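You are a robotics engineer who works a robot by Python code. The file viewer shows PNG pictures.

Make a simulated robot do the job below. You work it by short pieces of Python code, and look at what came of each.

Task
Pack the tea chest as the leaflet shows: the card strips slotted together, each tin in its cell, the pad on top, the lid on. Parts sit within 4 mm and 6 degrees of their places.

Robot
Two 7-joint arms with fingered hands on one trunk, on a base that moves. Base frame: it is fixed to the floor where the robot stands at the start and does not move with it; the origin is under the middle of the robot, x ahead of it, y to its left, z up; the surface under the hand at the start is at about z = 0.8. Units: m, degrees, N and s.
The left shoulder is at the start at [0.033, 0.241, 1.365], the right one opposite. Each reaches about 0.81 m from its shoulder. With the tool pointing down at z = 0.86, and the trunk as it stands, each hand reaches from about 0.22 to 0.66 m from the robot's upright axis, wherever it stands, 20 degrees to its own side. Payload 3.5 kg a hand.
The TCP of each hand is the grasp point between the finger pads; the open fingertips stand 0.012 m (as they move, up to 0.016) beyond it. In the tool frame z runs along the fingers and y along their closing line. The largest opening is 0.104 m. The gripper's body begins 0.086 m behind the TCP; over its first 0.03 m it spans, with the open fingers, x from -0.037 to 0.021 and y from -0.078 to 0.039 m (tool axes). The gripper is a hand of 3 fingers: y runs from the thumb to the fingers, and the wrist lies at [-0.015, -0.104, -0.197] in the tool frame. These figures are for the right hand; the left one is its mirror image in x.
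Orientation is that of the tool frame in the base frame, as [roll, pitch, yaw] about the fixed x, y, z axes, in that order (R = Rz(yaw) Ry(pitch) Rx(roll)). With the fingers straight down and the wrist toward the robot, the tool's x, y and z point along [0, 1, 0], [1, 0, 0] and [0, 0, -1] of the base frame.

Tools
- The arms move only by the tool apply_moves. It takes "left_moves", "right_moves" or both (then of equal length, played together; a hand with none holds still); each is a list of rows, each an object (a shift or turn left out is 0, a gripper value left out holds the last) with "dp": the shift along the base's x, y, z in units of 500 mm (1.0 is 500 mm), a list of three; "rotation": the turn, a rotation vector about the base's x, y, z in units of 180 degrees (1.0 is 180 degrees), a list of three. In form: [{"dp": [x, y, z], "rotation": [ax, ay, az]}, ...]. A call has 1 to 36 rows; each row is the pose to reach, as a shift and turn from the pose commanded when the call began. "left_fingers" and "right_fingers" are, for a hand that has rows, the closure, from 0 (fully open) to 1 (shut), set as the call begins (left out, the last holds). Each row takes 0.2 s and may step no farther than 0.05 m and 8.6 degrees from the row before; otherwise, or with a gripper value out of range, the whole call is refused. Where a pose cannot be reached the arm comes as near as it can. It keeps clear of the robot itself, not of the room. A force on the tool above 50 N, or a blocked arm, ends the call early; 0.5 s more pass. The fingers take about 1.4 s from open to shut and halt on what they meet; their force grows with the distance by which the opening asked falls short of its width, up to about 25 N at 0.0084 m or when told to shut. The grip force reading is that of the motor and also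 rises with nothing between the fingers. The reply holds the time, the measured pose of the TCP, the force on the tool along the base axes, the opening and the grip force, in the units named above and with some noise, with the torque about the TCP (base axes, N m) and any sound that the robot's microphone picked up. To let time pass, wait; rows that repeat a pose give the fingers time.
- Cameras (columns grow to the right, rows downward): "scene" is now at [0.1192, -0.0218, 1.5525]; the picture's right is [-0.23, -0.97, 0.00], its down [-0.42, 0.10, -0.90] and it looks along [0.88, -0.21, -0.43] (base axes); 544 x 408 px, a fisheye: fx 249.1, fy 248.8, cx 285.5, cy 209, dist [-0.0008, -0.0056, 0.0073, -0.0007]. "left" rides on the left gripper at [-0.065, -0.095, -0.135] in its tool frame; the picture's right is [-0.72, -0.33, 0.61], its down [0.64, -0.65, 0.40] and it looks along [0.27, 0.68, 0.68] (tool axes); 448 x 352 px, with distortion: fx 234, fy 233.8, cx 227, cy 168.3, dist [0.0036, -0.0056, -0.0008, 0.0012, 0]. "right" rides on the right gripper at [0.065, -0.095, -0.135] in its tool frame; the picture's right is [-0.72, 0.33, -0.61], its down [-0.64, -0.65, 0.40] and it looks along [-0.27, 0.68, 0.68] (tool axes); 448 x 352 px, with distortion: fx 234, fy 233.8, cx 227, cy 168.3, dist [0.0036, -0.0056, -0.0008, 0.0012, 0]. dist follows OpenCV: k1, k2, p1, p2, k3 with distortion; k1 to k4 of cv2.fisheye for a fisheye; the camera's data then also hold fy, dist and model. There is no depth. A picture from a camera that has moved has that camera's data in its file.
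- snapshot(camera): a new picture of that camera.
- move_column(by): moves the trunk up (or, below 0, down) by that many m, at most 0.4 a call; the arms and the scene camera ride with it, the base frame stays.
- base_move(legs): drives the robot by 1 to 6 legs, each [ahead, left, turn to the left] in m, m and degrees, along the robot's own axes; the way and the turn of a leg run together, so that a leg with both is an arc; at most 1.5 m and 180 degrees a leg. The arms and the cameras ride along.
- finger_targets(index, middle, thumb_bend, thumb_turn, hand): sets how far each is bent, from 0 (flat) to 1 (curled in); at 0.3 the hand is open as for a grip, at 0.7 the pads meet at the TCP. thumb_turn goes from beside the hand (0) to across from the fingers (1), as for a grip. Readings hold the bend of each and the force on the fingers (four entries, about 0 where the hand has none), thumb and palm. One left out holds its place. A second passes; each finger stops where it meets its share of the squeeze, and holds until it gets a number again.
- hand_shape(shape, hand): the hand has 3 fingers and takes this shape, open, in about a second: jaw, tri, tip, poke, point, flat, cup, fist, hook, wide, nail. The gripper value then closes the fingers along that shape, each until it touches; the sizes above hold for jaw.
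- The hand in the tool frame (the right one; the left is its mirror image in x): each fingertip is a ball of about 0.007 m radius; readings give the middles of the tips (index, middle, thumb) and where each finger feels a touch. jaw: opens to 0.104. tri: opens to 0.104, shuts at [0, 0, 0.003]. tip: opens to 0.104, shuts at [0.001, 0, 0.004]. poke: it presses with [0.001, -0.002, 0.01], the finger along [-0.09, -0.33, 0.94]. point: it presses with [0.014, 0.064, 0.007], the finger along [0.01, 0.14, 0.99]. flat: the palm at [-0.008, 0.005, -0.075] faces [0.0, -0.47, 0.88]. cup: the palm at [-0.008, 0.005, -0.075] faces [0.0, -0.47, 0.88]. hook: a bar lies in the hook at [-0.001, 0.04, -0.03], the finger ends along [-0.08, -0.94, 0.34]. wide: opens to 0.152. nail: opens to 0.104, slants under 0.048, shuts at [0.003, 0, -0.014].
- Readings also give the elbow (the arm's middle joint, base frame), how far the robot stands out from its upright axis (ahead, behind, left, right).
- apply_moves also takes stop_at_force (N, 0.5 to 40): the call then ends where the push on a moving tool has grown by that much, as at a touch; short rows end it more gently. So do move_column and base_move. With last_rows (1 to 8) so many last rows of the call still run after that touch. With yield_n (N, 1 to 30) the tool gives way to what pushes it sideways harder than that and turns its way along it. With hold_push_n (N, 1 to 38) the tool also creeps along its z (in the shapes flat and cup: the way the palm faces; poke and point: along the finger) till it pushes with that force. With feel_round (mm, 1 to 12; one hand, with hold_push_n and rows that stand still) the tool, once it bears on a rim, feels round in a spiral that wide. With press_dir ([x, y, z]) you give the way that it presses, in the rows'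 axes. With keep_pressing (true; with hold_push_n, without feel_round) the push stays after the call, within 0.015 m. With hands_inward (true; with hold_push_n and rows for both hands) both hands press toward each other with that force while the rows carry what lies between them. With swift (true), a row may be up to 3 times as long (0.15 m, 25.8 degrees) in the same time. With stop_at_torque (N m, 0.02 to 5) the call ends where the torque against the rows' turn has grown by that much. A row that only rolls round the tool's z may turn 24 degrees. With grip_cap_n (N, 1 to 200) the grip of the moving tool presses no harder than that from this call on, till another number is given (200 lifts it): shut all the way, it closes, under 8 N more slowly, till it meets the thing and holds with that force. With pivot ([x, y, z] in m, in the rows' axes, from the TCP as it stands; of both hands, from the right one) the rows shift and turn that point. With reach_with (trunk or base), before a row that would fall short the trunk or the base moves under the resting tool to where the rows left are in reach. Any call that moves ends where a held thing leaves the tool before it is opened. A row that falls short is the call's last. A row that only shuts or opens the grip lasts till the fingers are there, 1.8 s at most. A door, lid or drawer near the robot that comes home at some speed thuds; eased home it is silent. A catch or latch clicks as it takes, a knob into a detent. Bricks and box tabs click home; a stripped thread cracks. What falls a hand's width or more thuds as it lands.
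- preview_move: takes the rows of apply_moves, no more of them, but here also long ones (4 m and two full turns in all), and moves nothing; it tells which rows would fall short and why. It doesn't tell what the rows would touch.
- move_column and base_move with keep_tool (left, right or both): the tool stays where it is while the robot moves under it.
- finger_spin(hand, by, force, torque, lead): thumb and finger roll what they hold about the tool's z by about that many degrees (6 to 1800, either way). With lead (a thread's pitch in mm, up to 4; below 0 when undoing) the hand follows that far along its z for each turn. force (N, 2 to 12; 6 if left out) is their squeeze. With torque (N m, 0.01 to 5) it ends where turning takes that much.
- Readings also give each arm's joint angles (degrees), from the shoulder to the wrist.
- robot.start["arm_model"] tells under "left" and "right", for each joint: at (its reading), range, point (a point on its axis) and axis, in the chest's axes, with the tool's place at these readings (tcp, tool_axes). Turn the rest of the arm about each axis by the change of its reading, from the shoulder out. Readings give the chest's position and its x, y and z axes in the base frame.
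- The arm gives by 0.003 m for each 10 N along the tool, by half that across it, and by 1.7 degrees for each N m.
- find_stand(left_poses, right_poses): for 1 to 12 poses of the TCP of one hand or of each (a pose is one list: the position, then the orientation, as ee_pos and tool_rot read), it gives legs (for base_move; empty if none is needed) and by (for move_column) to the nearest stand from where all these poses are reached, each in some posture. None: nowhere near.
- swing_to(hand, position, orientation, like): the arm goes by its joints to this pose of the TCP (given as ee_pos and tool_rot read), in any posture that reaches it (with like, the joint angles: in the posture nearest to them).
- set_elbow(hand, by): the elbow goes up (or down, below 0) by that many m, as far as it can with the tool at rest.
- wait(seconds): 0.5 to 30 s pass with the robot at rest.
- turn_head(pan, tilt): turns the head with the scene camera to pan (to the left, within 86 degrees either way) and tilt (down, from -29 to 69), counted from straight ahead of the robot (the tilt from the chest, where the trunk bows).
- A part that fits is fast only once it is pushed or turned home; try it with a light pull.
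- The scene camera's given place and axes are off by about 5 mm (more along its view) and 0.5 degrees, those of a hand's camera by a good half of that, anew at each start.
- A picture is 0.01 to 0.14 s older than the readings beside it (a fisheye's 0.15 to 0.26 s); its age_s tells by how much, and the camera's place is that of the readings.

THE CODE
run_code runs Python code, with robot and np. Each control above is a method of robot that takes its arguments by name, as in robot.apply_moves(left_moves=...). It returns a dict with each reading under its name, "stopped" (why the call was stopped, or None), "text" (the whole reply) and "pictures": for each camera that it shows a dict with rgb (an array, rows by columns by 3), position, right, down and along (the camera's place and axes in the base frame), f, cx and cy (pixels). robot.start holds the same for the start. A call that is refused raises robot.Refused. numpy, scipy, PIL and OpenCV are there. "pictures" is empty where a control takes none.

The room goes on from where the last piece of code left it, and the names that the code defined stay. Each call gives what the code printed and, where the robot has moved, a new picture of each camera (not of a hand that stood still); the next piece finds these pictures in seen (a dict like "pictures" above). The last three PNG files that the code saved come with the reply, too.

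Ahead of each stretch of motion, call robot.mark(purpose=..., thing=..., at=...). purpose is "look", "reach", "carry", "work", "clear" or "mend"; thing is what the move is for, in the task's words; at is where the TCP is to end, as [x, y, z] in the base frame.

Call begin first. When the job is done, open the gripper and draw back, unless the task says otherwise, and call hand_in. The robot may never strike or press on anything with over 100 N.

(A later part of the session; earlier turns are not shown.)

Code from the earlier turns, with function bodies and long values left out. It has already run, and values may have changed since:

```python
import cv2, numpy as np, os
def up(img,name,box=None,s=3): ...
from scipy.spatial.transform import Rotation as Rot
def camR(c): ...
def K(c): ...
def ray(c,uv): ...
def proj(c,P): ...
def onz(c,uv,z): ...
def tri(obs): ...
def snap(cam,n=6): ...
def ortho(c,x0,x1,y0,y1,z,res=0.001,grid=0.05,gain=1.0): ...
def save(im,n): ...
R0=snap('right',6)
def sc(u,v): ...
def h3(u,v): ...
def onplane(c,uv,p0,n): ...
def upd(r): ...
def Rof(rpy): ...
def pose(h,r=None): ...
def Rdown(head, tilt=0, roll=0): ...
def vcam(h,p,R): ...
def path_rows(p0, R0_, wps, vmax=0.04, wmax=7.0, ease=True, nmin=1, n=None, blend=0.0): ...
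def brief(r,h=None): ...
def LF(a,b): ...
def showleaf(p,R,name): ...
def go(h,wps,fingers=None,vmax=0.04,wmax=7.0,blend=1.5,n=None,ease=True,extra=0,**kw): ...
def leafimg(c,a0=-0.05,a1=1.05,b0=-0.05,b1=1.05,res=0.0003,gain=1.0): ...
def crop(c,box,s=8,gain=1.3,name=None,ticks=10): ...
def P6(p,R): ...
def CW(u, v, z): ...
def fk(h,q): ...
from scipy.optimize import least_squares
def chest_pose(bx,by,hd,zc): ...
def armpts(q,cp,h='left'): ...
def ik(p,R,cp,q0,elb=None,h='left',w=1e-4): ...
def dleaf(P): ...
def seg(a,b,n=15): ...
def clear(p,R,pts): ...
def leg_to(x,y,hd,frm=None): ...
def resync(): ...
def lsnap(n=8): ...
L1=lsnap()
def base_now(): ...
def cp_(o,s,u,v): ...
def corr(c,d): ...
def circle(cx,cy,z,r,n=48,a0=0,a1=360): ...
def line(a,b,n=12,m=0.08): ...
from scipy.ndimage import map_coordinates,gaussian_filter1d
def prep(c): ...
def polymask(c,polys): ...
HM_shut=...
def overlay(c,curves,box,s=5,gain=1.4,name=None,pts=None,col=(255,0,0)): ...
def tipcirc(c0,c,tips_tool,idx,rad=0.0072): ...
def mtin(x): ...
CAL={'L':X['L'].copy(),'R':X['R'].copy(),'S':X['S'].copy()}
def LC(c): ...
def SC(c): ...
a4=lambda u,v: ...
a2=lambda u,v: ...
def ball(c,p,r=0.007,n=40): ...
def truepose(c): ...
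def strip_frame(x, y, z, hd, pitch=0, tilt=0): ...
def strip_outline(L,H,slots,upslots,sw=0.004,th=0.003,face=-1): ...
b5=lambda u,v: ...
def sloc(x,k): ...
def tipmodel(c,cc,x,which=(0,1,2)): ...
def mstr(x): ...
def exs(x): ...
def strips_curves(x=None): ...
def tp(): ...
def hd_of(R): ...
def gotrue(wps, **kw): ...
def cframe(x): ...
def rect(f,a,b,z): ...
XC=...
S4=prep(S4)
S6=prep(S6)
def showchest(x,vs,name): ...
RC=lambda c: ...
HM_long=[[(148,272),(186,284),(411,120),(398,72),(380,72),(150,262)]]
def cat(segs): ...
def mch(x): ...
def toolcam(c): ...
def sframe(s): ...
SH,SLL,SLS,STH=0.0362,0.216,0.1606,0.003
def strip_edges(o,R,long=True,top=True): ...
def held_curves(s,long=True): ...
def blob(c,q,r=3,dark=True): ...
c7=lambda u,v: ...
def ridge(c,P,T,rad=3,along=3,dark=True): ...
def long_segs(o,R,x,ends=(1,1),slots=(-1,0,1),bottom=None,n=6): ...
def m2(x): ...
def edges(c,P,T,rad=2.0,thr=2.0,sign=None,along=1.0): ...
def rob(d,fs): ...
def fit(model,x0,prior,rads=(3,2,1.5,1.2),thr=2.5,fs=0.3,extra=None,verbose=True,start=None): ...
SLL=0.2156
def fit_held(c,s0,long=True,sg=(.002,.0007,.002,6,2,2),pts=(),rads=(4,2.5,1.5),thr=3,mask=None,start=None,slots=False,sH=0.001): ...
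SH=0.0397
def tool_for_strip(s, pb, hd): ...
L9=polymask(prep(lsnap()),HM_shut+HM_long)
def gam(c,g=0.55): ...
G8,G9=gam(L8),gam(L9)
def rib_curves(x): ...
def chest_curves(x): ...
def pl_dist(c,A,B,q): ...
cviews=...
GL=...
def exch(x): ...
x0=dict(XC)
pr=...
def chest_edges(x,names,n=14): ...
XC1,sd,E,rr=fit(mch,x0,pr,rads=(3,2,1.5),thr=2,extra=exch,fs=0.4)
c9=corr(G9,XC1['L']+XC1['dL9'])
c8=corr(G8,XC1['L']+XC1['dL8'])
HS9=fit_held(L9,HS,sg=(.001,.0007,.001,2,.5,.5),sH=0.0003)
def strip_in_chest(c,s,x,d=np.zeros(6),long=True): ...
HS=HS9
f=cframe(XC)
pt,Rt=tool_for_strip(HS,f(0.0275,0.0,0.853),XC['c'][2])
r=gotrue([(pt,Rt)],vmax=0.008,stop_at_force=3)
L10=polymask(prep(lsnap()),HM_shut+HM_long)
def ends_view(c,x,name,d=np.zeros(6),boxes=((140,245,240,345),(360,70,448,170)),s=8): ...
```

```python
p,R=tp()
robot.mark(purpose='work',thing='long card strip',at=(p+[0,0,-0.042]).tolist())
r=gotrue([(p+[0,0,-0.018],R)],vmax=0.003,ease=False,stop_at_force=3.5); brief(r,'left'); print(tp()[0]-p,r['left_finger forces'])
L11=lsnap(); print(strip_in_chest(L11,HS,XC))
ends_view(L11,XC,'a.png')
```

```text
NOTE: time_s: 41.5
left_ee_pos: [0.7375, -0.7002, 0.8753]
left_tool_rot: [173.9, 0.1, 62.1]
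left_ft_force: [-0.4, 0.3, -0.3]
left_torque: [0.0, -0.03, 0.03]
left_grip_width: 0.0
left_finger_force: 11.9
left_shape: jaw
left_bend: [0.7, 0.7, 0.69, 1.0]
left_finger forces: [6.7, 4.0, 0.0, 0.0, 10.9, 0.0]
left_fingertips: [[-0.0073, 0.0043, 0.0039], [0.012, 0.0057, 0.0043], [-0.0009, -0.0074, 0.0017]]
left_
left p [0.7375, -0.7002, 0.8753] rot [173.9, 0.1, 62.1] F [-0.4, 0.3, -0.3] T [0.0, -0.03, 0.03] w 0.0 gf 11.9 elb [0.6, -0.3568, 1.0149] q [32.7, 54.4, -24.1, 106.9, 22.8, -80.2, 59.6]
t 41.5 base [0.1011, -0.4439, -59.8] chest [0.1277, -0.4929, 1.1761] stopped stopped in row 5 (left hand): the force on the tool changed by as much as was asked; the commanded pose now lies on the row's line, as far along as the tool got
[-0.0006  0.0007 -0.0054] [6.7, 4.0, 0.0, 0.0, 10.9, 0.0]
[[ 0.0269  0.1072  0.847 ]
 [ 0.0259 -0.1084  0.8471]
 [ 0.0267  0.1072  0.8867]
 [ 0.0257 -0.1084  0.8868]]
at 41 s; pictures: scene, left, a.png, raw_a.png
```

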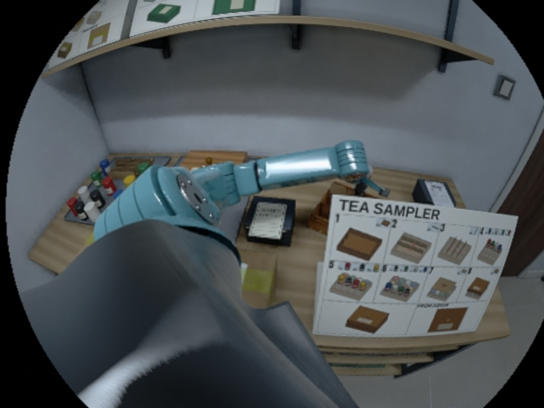

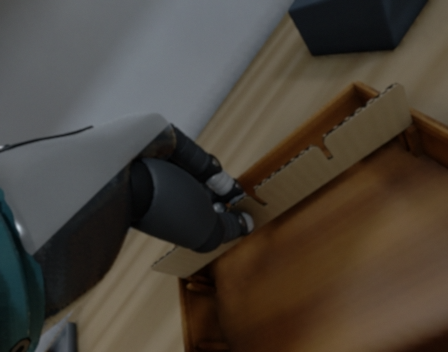

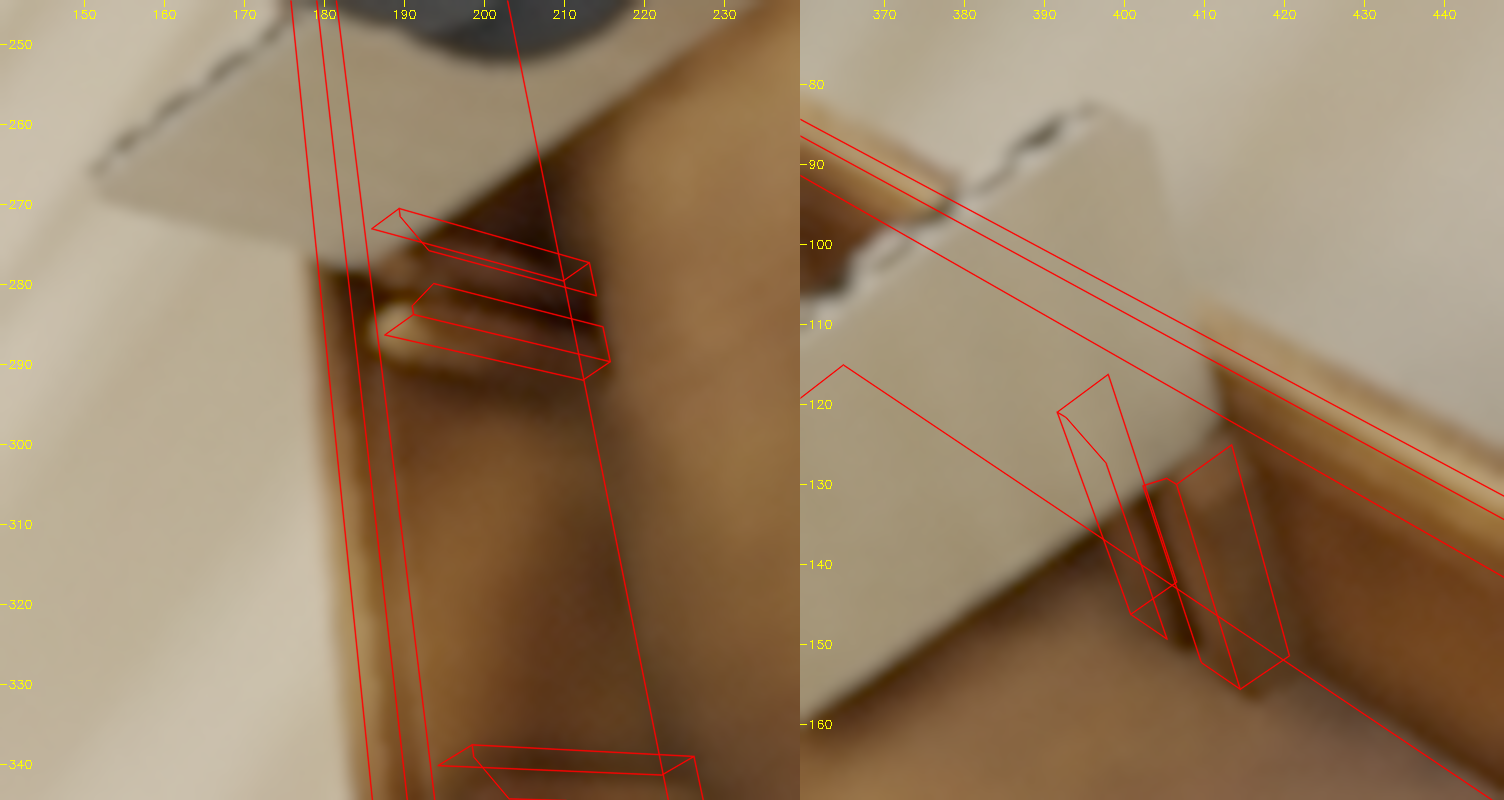

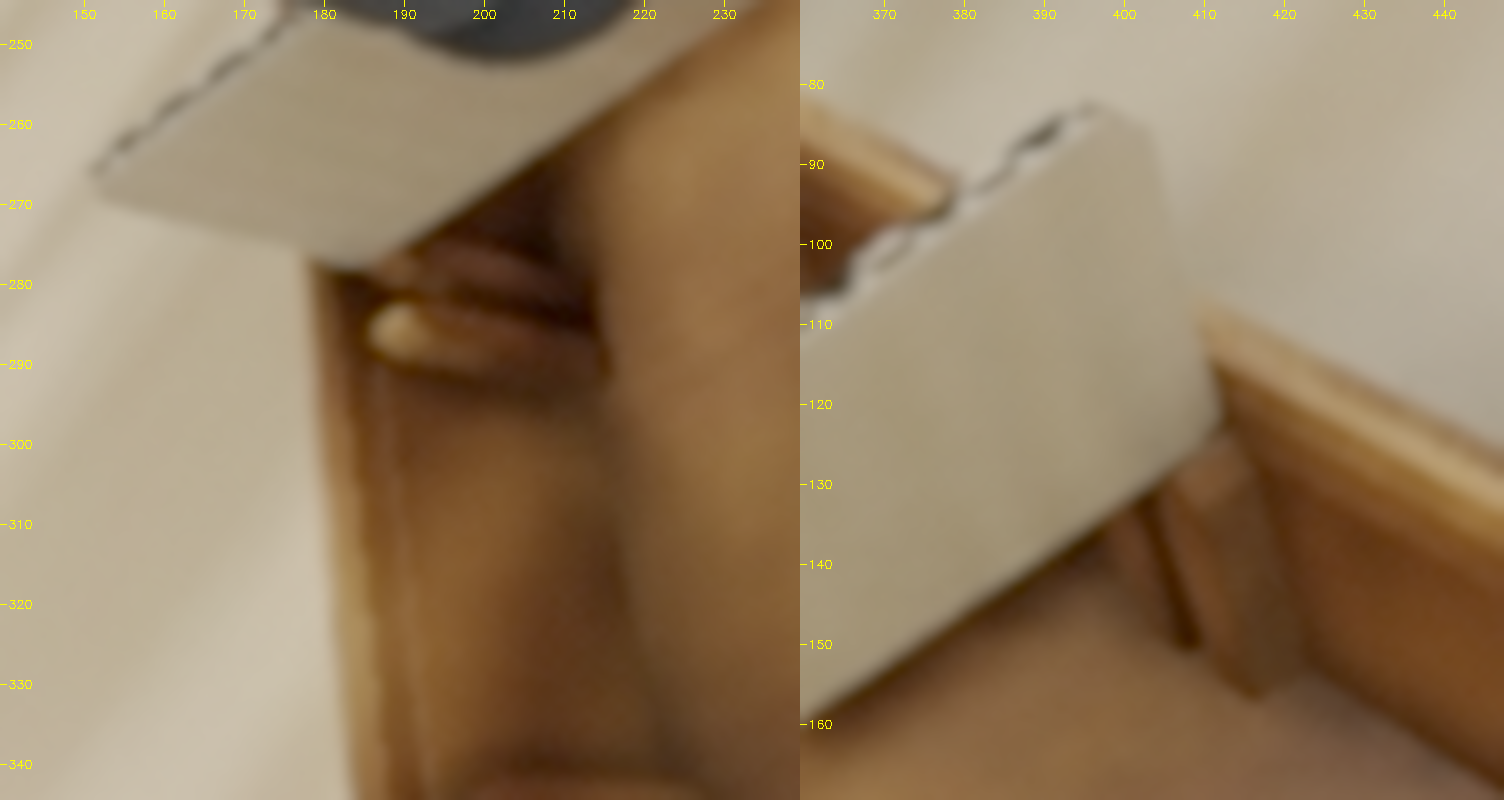

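```python
L11=polymask(prep(L11),HM_shut+HM_long)
HS11=fit_held(L11,HS,sg=(.0015,.0007,.001,3,3,3),sH=0.0002,rads=(6,4,2,1.5),start=HS+[0,0,0,0,1,1])
HS10=fit_held(L10,HS,sg=(.001,.0007,.001,2,.5,.5),sH=0.0002)
overlay(toolcam(L11),held_curves(HS11),(130,40,448,320),4,1.6,'a.png',pts=fit_held.E)
print(strip_in_chest(L11,HS11,XC))
G11=gam(L11)
save(np.hstack([crop(G11,(160,255,230,352),10,1.3),crop(G11,(340,65,448,162),10,1.2)]),'b.png')
```

```text
held [-0.0206 -0.0007 -0.0107  6.0235  0.4914  2.6181] sd [0.0005 0.0002 0.0003 0.3127 0.3851 0.2427] dsd 0.0 dH 0.0001 
res [-0.1  0.2  0.1  0.1  0.1  0.  -0.1 -0.1 -0.   0.1  0.1  0.1  0.  -0.   0.1  0.   0.  -0.   0.1 -0.1 -0.2 -0.2 -0.2 -0.2 -0.2 -0.1  0.   0.1  0.1
  0.2  0.2  0.1  0.3  0.1 -0.4 -0.2 -0.3 -0.2 -0.1 -0.1  0.2  0.2  0.2  0.1] top [ 0.5 -2.1 -2.1  0.2  0.2  0.2 -0.1 -0.2 -0.5 -0.5 -0.2  0.2  0.2  0.2]
held [-0.0202 -0.0004 -0.011   6.0092  0.02    1.3228] sd [0.0004 0.0002 0.0003 0.3085 0.2823 0.1815] dsd 0.0 dH 0.0001 
res [-0.   0.2  0.2  0.1  0.1  0.1 -0.1 -0.1 -0.   0.   0.   0.   0.   0.1  0.1  0.  -0.1  0.   0.  -0.1 -0.2 -0.2 -0.2 -0.2 -0.1 -0.1  0.1  0.   0.2
  0.4  0.2  0.3 -0.3  0.1  0.1  0.   0.  -0.2 -0.2 -0.2 -0.1 -0.   0.  -0.   0.   0.2  0.1] top [ 0.7 -2.1 -2.1  0.4  0.1 -0.2  0.1 -0.2 -0.5 -2.1  0.4  0.1  0.1  0.1]
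[[ 0.029   0.1071  0.8478]
 [ 0.0228 -0.1084  0.8461]
 [ 0.0289  0.1068  0.8875]
 [ 0.0227 -0.1087  0.8858]]
at 41 s; pictures: a.png, b.png
```

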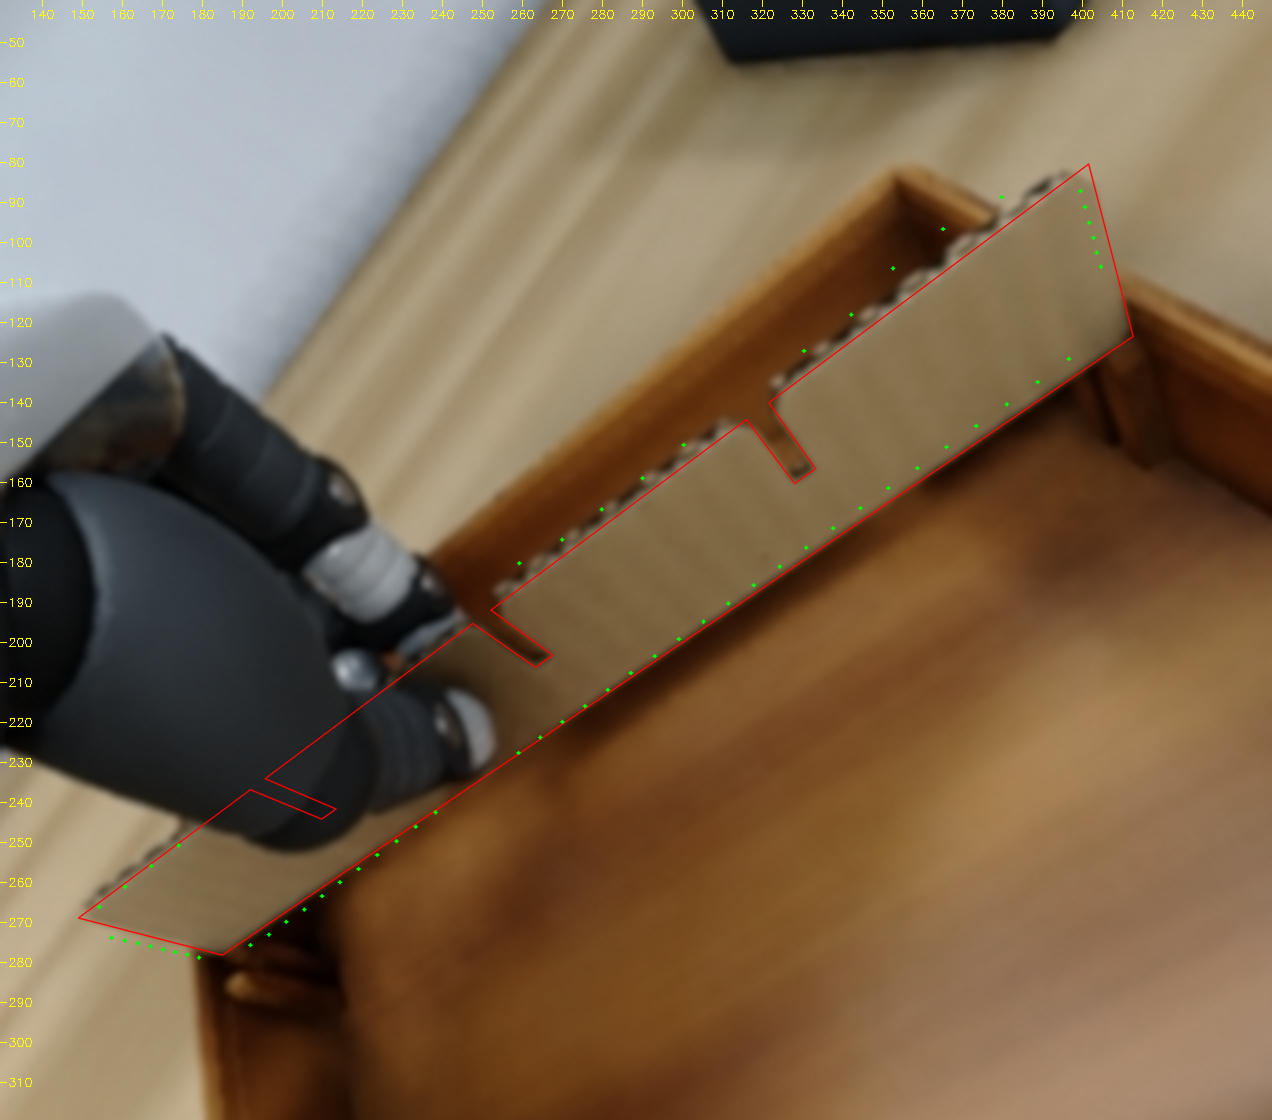

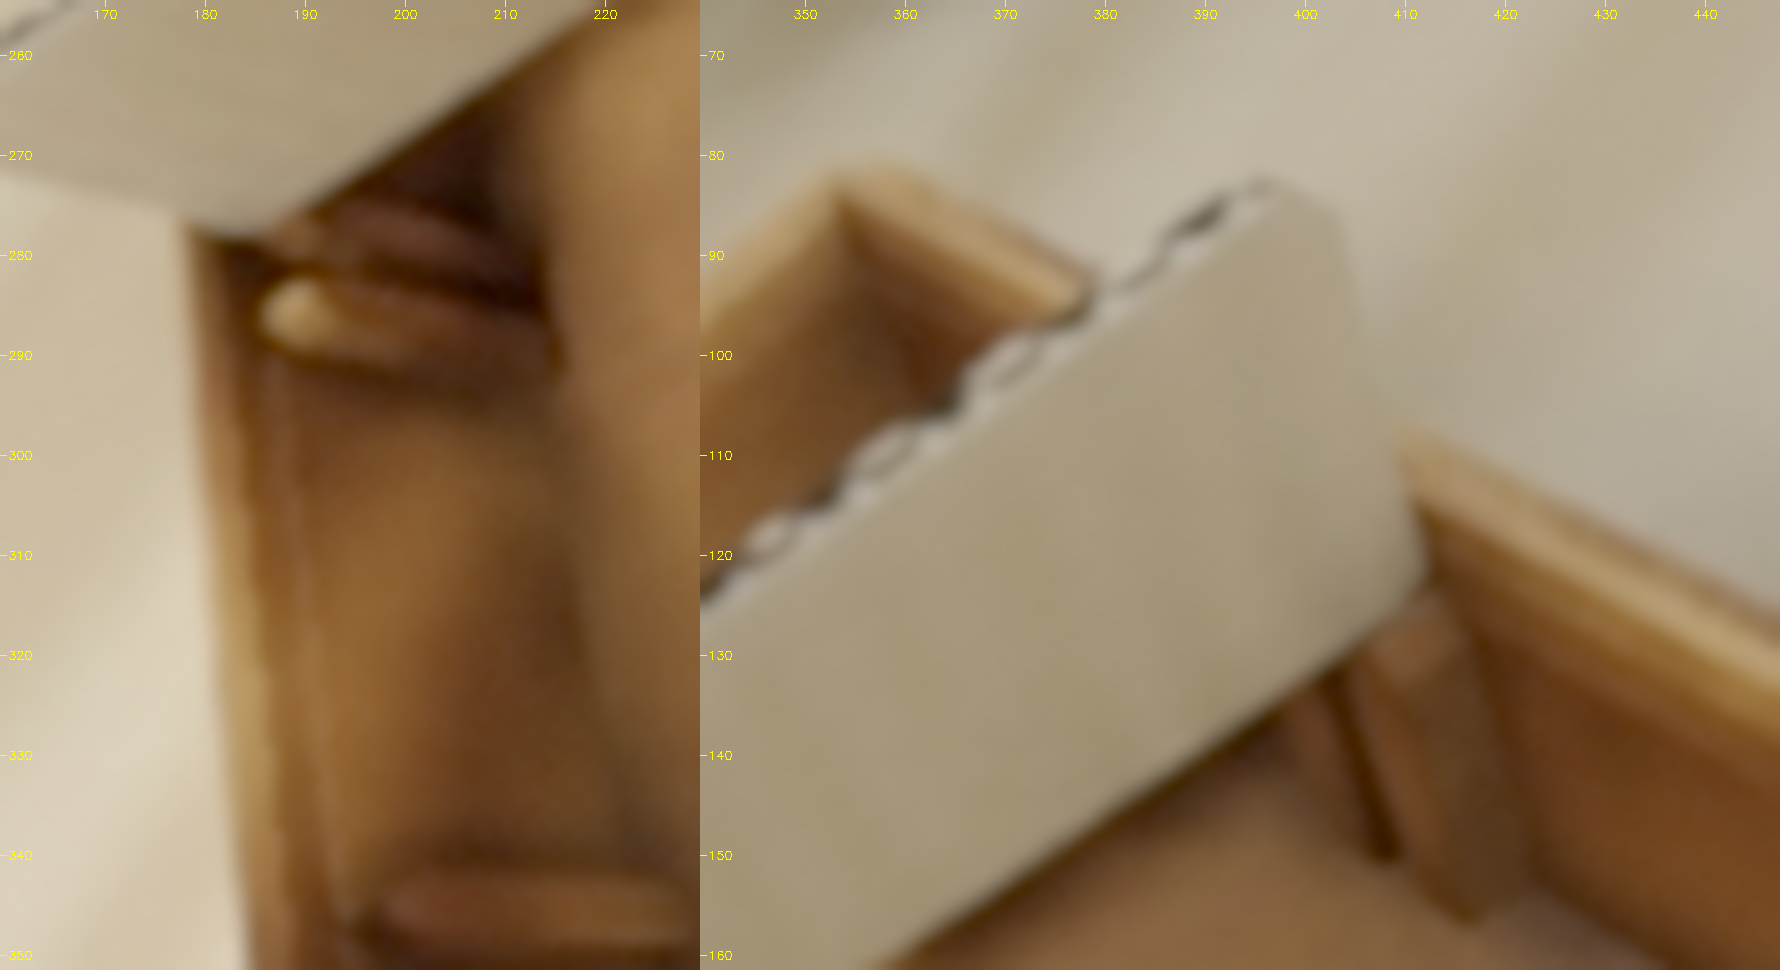

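```python
def track(cr,cn,P,nrm,half=0.008,step=0.0007,srch=4,show=False):
    # shift (px) in cn of the patch round P as seen in cr
    nrm=np.array(nrm,float); nrm/=np.linalg.norm(nrm); a=np.cross(nrm,[0,0,1.]) if abs(nrm[2])<.9 else np.array([1.,0,0]); a/=np.linalg.norm(a); b=np.cross(nrm,a)
    g=np.arange(-half,half+1e-9,step); A,B=np.meshgrid(g,g); Q=P+np.outer(A.ravel(),a)+np.outer(B.ravel(),b)
    u0=proj(cr,Q);u1=proj(cn,Q); ok=np.ones(len(Q),bool)
    for c,u in((cr,u0),(cn,u1)):
        H,W=c['rgb'].shape[:2]; ok&=(u[:,0]>3)&(u[:,0]<W-4)&(u[:,1]>3)&(u[:,1]<H-4)
        if 'mask' in c: ok&=c['mask'][np.clip(u[:,1].round().astype(int),0,H-1),np.clip(u[:,0].round().astype(int),0,W-1)]==0
    if ok.mean()<0.35: return None
    u0,u1=u0[ok],u1[ok]; D=np.c_[np.ones(ok.sum()),A.ravel()[ok],B.ravel()[ok]]; Pm=np.linalg.pinv(D)
    def samp(c,u):
        v=np.stack([map_coordinates(c['spl'][k],[u[:,1],u[:,0]],order=3,prefilter=False,mode='nearest') for k in range(3)],1); v=v-D@(Pm@v); return (v/np.linalg.norm(v)).ravel()
    t=samp(cr,u0); best=max(((t@samp(cn,u1+[i,j]),i,j) for i in range(-srch,srch+1) for j in range(-srch,srch+1)))
    s=least_squares(lambda d:samp(cn,u1+d)-t,np.array(best[1:],float)+1e-3,diff_step=None,x_scale=1.0,method='lm')
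    ncc=1-s.cost; Hs=s.jac.T@s.jac/max(2*s.cost,0.03)*12
    return proj(cn,P)[0]+s.x,Hs,ncc,s.x
def register(cr,cn,anchors,sg=(.0015,.003),verbose=True):
    obs=[]
    for P,n in anchors:
        t=track(cr,cn,P,n)
        if t is not None and t[2]>0.6:
            w,V=np.linalg.eigh(t[1]); w=1/(1/np.maximum(w,1e-6)+0.2**2); obs.append((P,t[0],(V*np.sqrt(w)).T))
            if verbose: print(np.round(P,3),t[3].round(2),round(t[2],2),(1/np.sqrt(w)).round(2))
    s=least_squares(lambda d:np.concatenate([W@(proj(corr(cn,d),P)[0]-q) for P,q,W in obs]+[d[:3]/sg[0],d[3:]/sg[1]]),np.zeros(6),loss='soft_l1',x_scale=1e-3)
    if verbose: print('d',s.x,'res',s.fun[:-6].round(1))
    return s.x
f=cframe(XC); eu=f(1,0,0)-f(0,0,0); ev=f(0,1,0)-f(0,0,0); ez=np.array([0,0,1.])
v0=XC['bi']-0.003
anch=[(f(.0275,v0,.817),ev),(f(.024,v0,.836),ev),(f(.025,-v0,.816),ev),(f(.022,-v0,.83),ev),(f(-.021,v0,.83),ev),(f(0,XC['bi']+.003,XC['zt']),ez),(f(-.02,XC['bi']+.003,XC['zt']),ez),(f(0.0,-XC['bi']-.003,XC['zt']),ez),(f(0.005,-XC['bi'],XC['zf']),ez)]
G10=polymask(gam(L10),HM_shut+HM_long); G11=polymask(gam(L11),HM_shut+[[(146,272),(186,282),(416,125),(404,76),(380,76),(148,260)]])
d10=register(c9,LC(G10),anch); d11=register(c9,LC(G11),anch)
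print(strip_in_chest(L10,HS10,XC,d10)); print(strip_in_chest(L11,HS11,XC,d11))
ends_view(L11,XC,'a.png',d11)
```

```text
[ 0.779 -0.625  0.817] [-3.63 -0.25] 0.93 [0.48 0.24]
[ 0.776 -0.624  0.836] [0.03 1.03] 0.91 [0.45 0.27]
[ 0.675 -0.809  0.816] [0.75 0.5 ] 0.97 [0.32 0.21]
[ 0.672 -0.807  0.83 ] [0.64 0.13] 0.94 [0.37 0.24]
[ 0.736 -0.602  0.83 ] [0.8  1.17] 0.96 [0.43 0.26]
[ 0.757 -0.607  0.849] [0.25 2.93] 0.97 [0.63 0.23]
[ 0.74  -0.597  0.849] [0.07 1.65] 0.96 [0.75 0.24]
[ 0.656 -0.802  0.811] [0.6  0.76] 0.96 [0.56 0.25]
d [-0.0002 -0.0006  0.0007 -0.0003  0.0009  0.0007] res [-8.   0.7  0.  -0.5  0.1  0.4 -1.   0.3  1.5  0.3  2.9 -0.   0.5 -0.2 -0.2 -1.1]
[ 0.779 -0.625  0.817] [-3.46  0.48] 0.88 [0.58 0.27]
[ 0.776 -0.624  0.836] [1.68 2.1 ] 0.85 [0.6 0.3]
[ 0.675 -0.809  0.816] [1.34 0.43] 0.97 [0.33 0.22]
[ 0.672 -0.807  0.83 ] [1.4 1. ] 0.88 [0.48 0.28]
[ 0.736 -0.602  0.83 ] [-0.37  2.09] 0.96 [0.45 0.26]
[ 0.757 -0.607  0.849] [-1.19  0.92] 0.96 [0.68 0.24]
[ 0.74  -0.597  0.849] [-1.08  3.04] 0.93 [1.01 0.27]
[ 0.656 -0.802  0.811] [5.47 3.19] 0.97 [0.52 0.23]
d [ 0.0005 -0.0005  0.0017 -0.0003 -0.0003 -0.0012] res [-5.   0.5  4.3 -0.5 -0.7  0.1  0.7 -0.9  1.1  0.1 -1.2 -0.3  0.9 -0.2  8.3  0.2]
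[[ 0.0286  0.1068  0.8524]
 [ 0.0273 -0.1088  0.8528]
 [ 0.0286  0.1069  0.8921]
 [ 0.0273 -0.1087  0.8925]]
[[ 0.0304  0.1069  0.8466]
 [ 0.0245 -0.1086  0.8451]
 [ 0.0303  0.1067  0.8863]
 [ 0.0244 -0.1089  0.8848]]
at 41 s; pictures: a.png, raw_a.png
```

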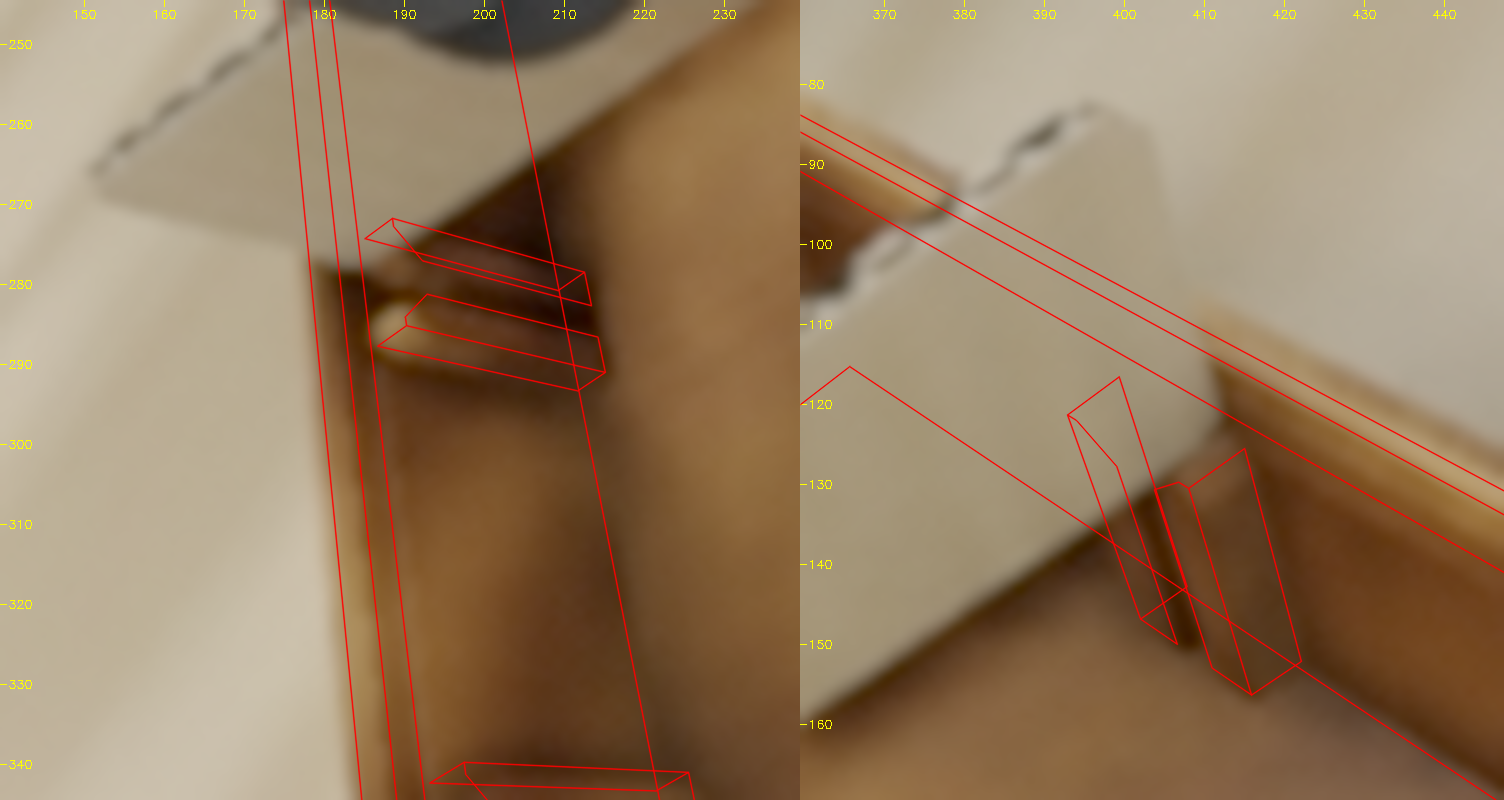

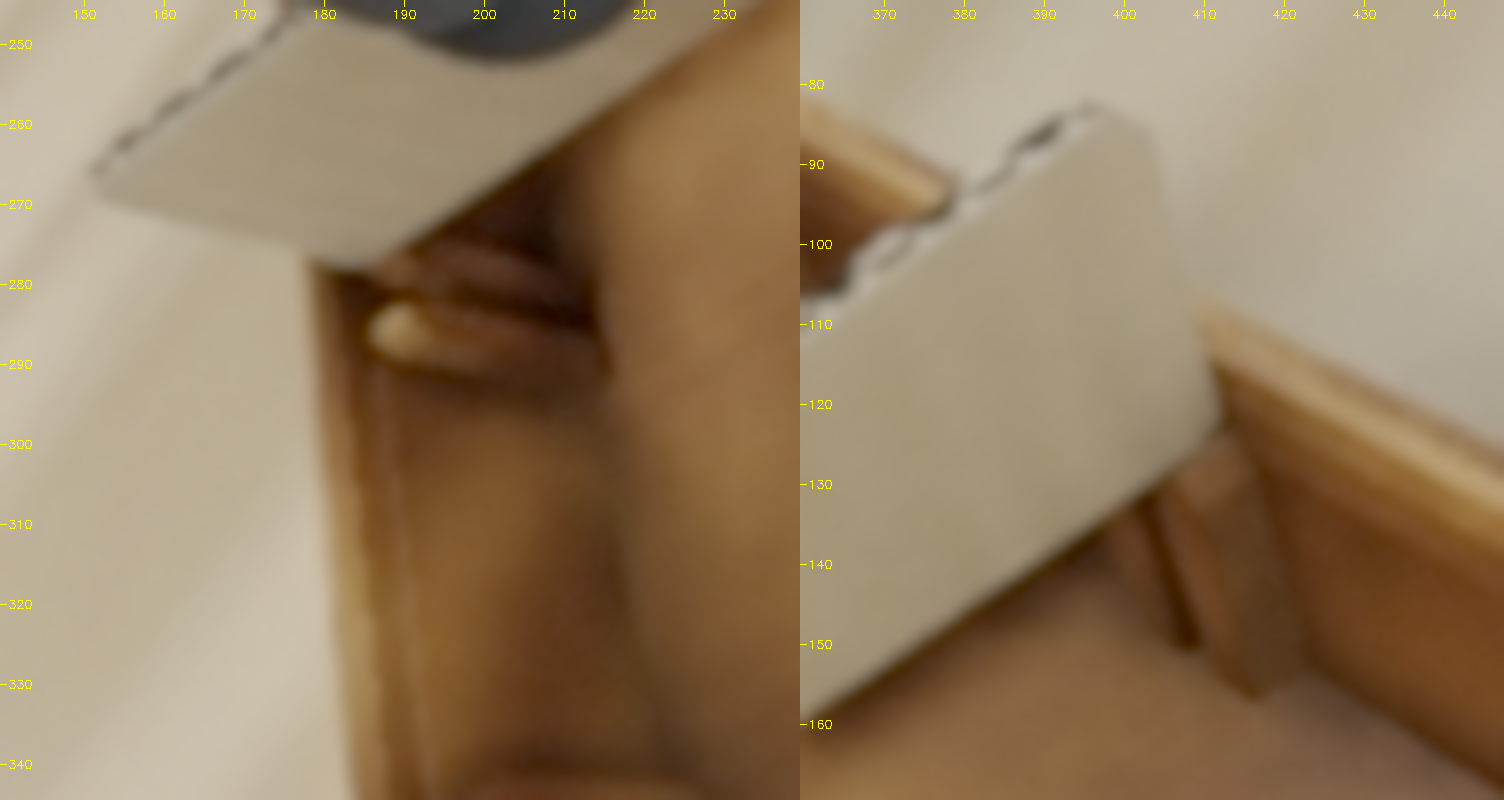

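```python
def correct_to(Q,u=None,v=None,z=None,axis='long',x=None,level=True,tilt=True):
    # Q: 4 corner points (chest frame) bottom-left,bottom-right,top-left,top-right ; returns new true tool pose
    x=x or XC; Rc=Rot.from_euler('z',x['c'][2],degrees=True); o0=np.r_[x['c'][:2],0]
    l=Q[0]-Q[1]; l/=np.linalg.norm(l); upv=(Q[2]+Q[3]-Q[0]-Q[1]); upv-=l*(upv@l); upv/=np.linalg.norm(upv)
    lt=np.array([0,1.,0]) if axis=='long' else np.array([np.sign(l[0]),0,0.])
    dR,_=Rot.align_vectors([lt,[0,0,1.]],[l,upv]); mid=(Q[0]+Q[1])/2
    tgt=np.array([mid[0] if u is None else u,mid[1] if v is None else v,mid[2] if z is None else z])
    dRw=Rc*dR*Rc.inv(); p,R=tp(); mw=o0+Rc.apply(mid)
    print('correction',(tgt-mid).round(4),np.degrees(dR.as_rotvec()).round(2))
    return o0+Rc.apply(tgt)+dRw.apply(p-mw),dRw*R
Q=strip_in_chest(L11,HS11,XC,d11)
pt,Rt=correct_to(Q,u=0.0275,v=-0.0003,z=0.8465)
robot.mark(purpose='mend',thing='long card strip',at=pt.tolist())
r=gotrue([(pt,Rt)],n=3,ease=False); brief(r,'left'); print(tp()[0]-pt,r['left_fingertips'])
L12=polymask(prep(lsnap()),HM_shut+HM_long)
HS12=fit_held(L12,HS11,sg=(.001,.0007,.001,2,1,2),sH=0.0002,rads=(5,3,1.5))
print(strip_in_chest(L12,HS12,XC,d11)); ends_view(L12,XC,'a.png',d11)
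```

```text
correction [0.0001 0.0005 0.0007] [-0.41  0.15  1.58]
left p [0.7369, -0.6991, 0.8766] rot [174.3, 0.5, 64.0] F [0.3, -0.5, 0.0] T [-0.02, 0.01, 0.02] w 0.0 gf 11.5 elb [0.5965, -0.3575, 1.0121] q [33.1, 53.8, -24.0, 106.9, 22.5, -81.8, 60.8]
t 42.3 base [0.1011, -0.4439, -59.8] chest [0.1278, -0.493, 1.1761] stopped None
[ 0.001  -0.0009  0.0003] [[-0.007, 0.0052, 0.0044], [0.012, 0.0057, 0.0043], [-0.0009, -0.0074, 0.0017]]
held [-0.0209 -0.0006 -0.0108  5.8914 -0.1072  2.1603] sd [0.0005 0.0002 0.0003 0.3062 0.3384 0.2143] dsd 0.0 dH 0.0001 
res [-0.1  0.1  0.1  0.   0.1  0.  -0.1  0.1  0.1  0.1  0.   0.1  0.1  0.   0.   0.   0.1  0.1 -0.  -0.1 -0.2 -0.3 -0.1 -0.  -0.1 -0.1  0.   0.1  0.2
  0.2  0.1 -0.1  0.3  0.2  0.1  0.1 -0.1 -0.2 -0.5 -0.2 -0.1 -0.2  0.   0.1  0.2  0.2  0.1] top [ 0.5 -2.1 -2.1  0.2 -0.2 -0.1 -0.1 -0.1 -0.4 -0.4 -0.1  0.2  0.2  0.2]
[[ 0.0277  0.1066  0.846 ]
 [ 0.0303 -0.109   0.8478]
 [ 0.0278  0.1069  0.8857]
 [ 0.0304 -0.1087  0.8875]]
at 42 s; pictures: scene, a.png, raw_a.png
```

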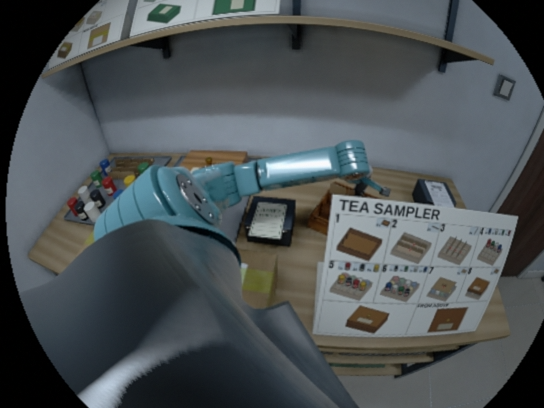

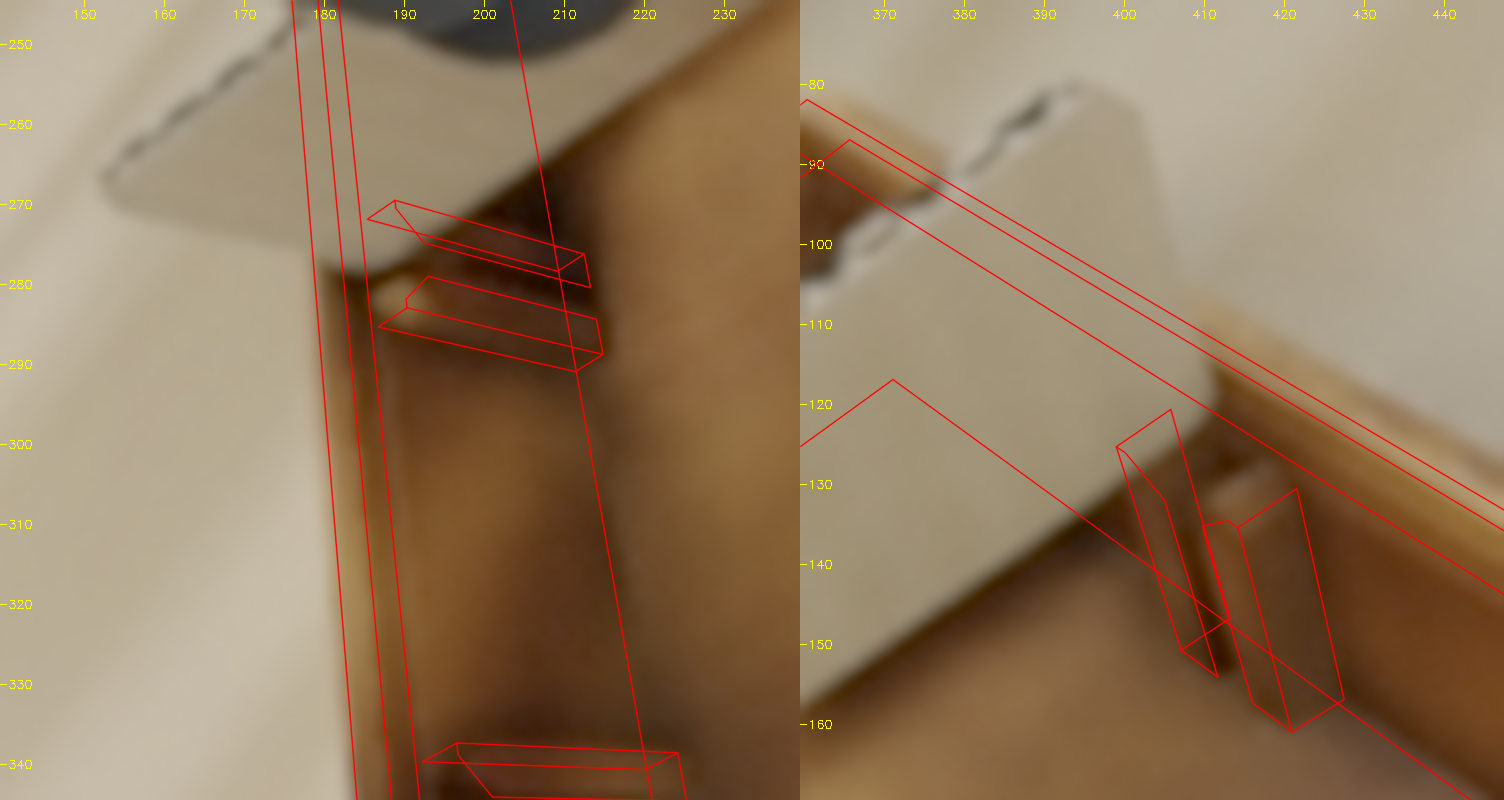

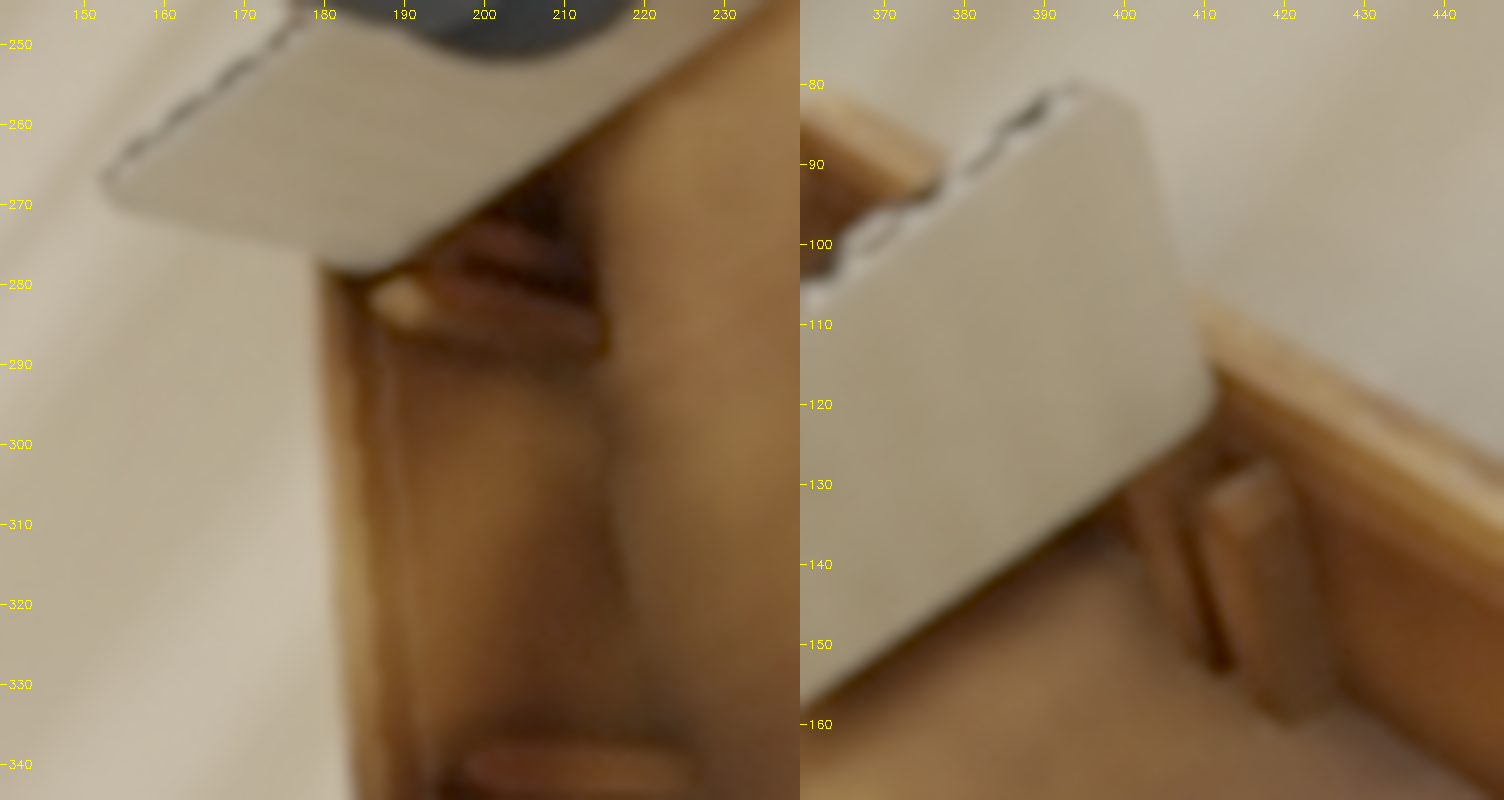

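```python
Q=strip_in_chest(L12,HS12,XC,d11*0.5); print(Q)
p,R=tp(); mid=cframe(XC)(*((Q[0]+Q[1])/2)); dR=Rot.from_rotvec(np.radians(-0.4)*ez+np.radians(0.3)*eu)
p1=mid+dR.apply(p-mid)-eu*0.0005+ev*0.0003
robot.mark(purpose='work',thing='long card strip',at=(p+[0,0,-0.036]).tolist())
r=gotrue([(p1-ez*0.002,dR*R),(p1-ez*0.014,dR*R)],vmax=0.002,ease=False,blend=0,stop_at_force=4); brief(r,'left'); print(tp()[0]-p,r['left_finger forces'])
L13=polymask(prep(lsnap()),HM_shut+HM_long)
ends_view(L13,XC,'a.png')
```

```text
[[ 0.027   0.1066  0.8465]
 [ 0.0295 -0.109   0.8483]
 [ 0.0271  0.107   0.8862]
 [ 0.0295 -0.1086  0.888 ]]
left p [0.7379, -0.7003, 0.8626] rot [174.0, 0.1, 63.5] F [0.5, -0.1, -0.3] T [0.02, 0.02, -0.02] w 0.0 gf 12.0 elb [0.5971, -0.3521, 1.0099] q [31.6, 53.4, -24.6, 106.1, 20.8, -79.6, 61.2]
t 44.1 base [0.1011, -0.4439, -59.8] chest [0.1278, -0.4929, 1.1761] stopped None
[-0.0006  0.0014 -0.0143] [7.4, 4.1, 0.0, 0.1, 11.8, 0.0]
at 44 s; pictures: scene, left, a.png, raw_a.png
```

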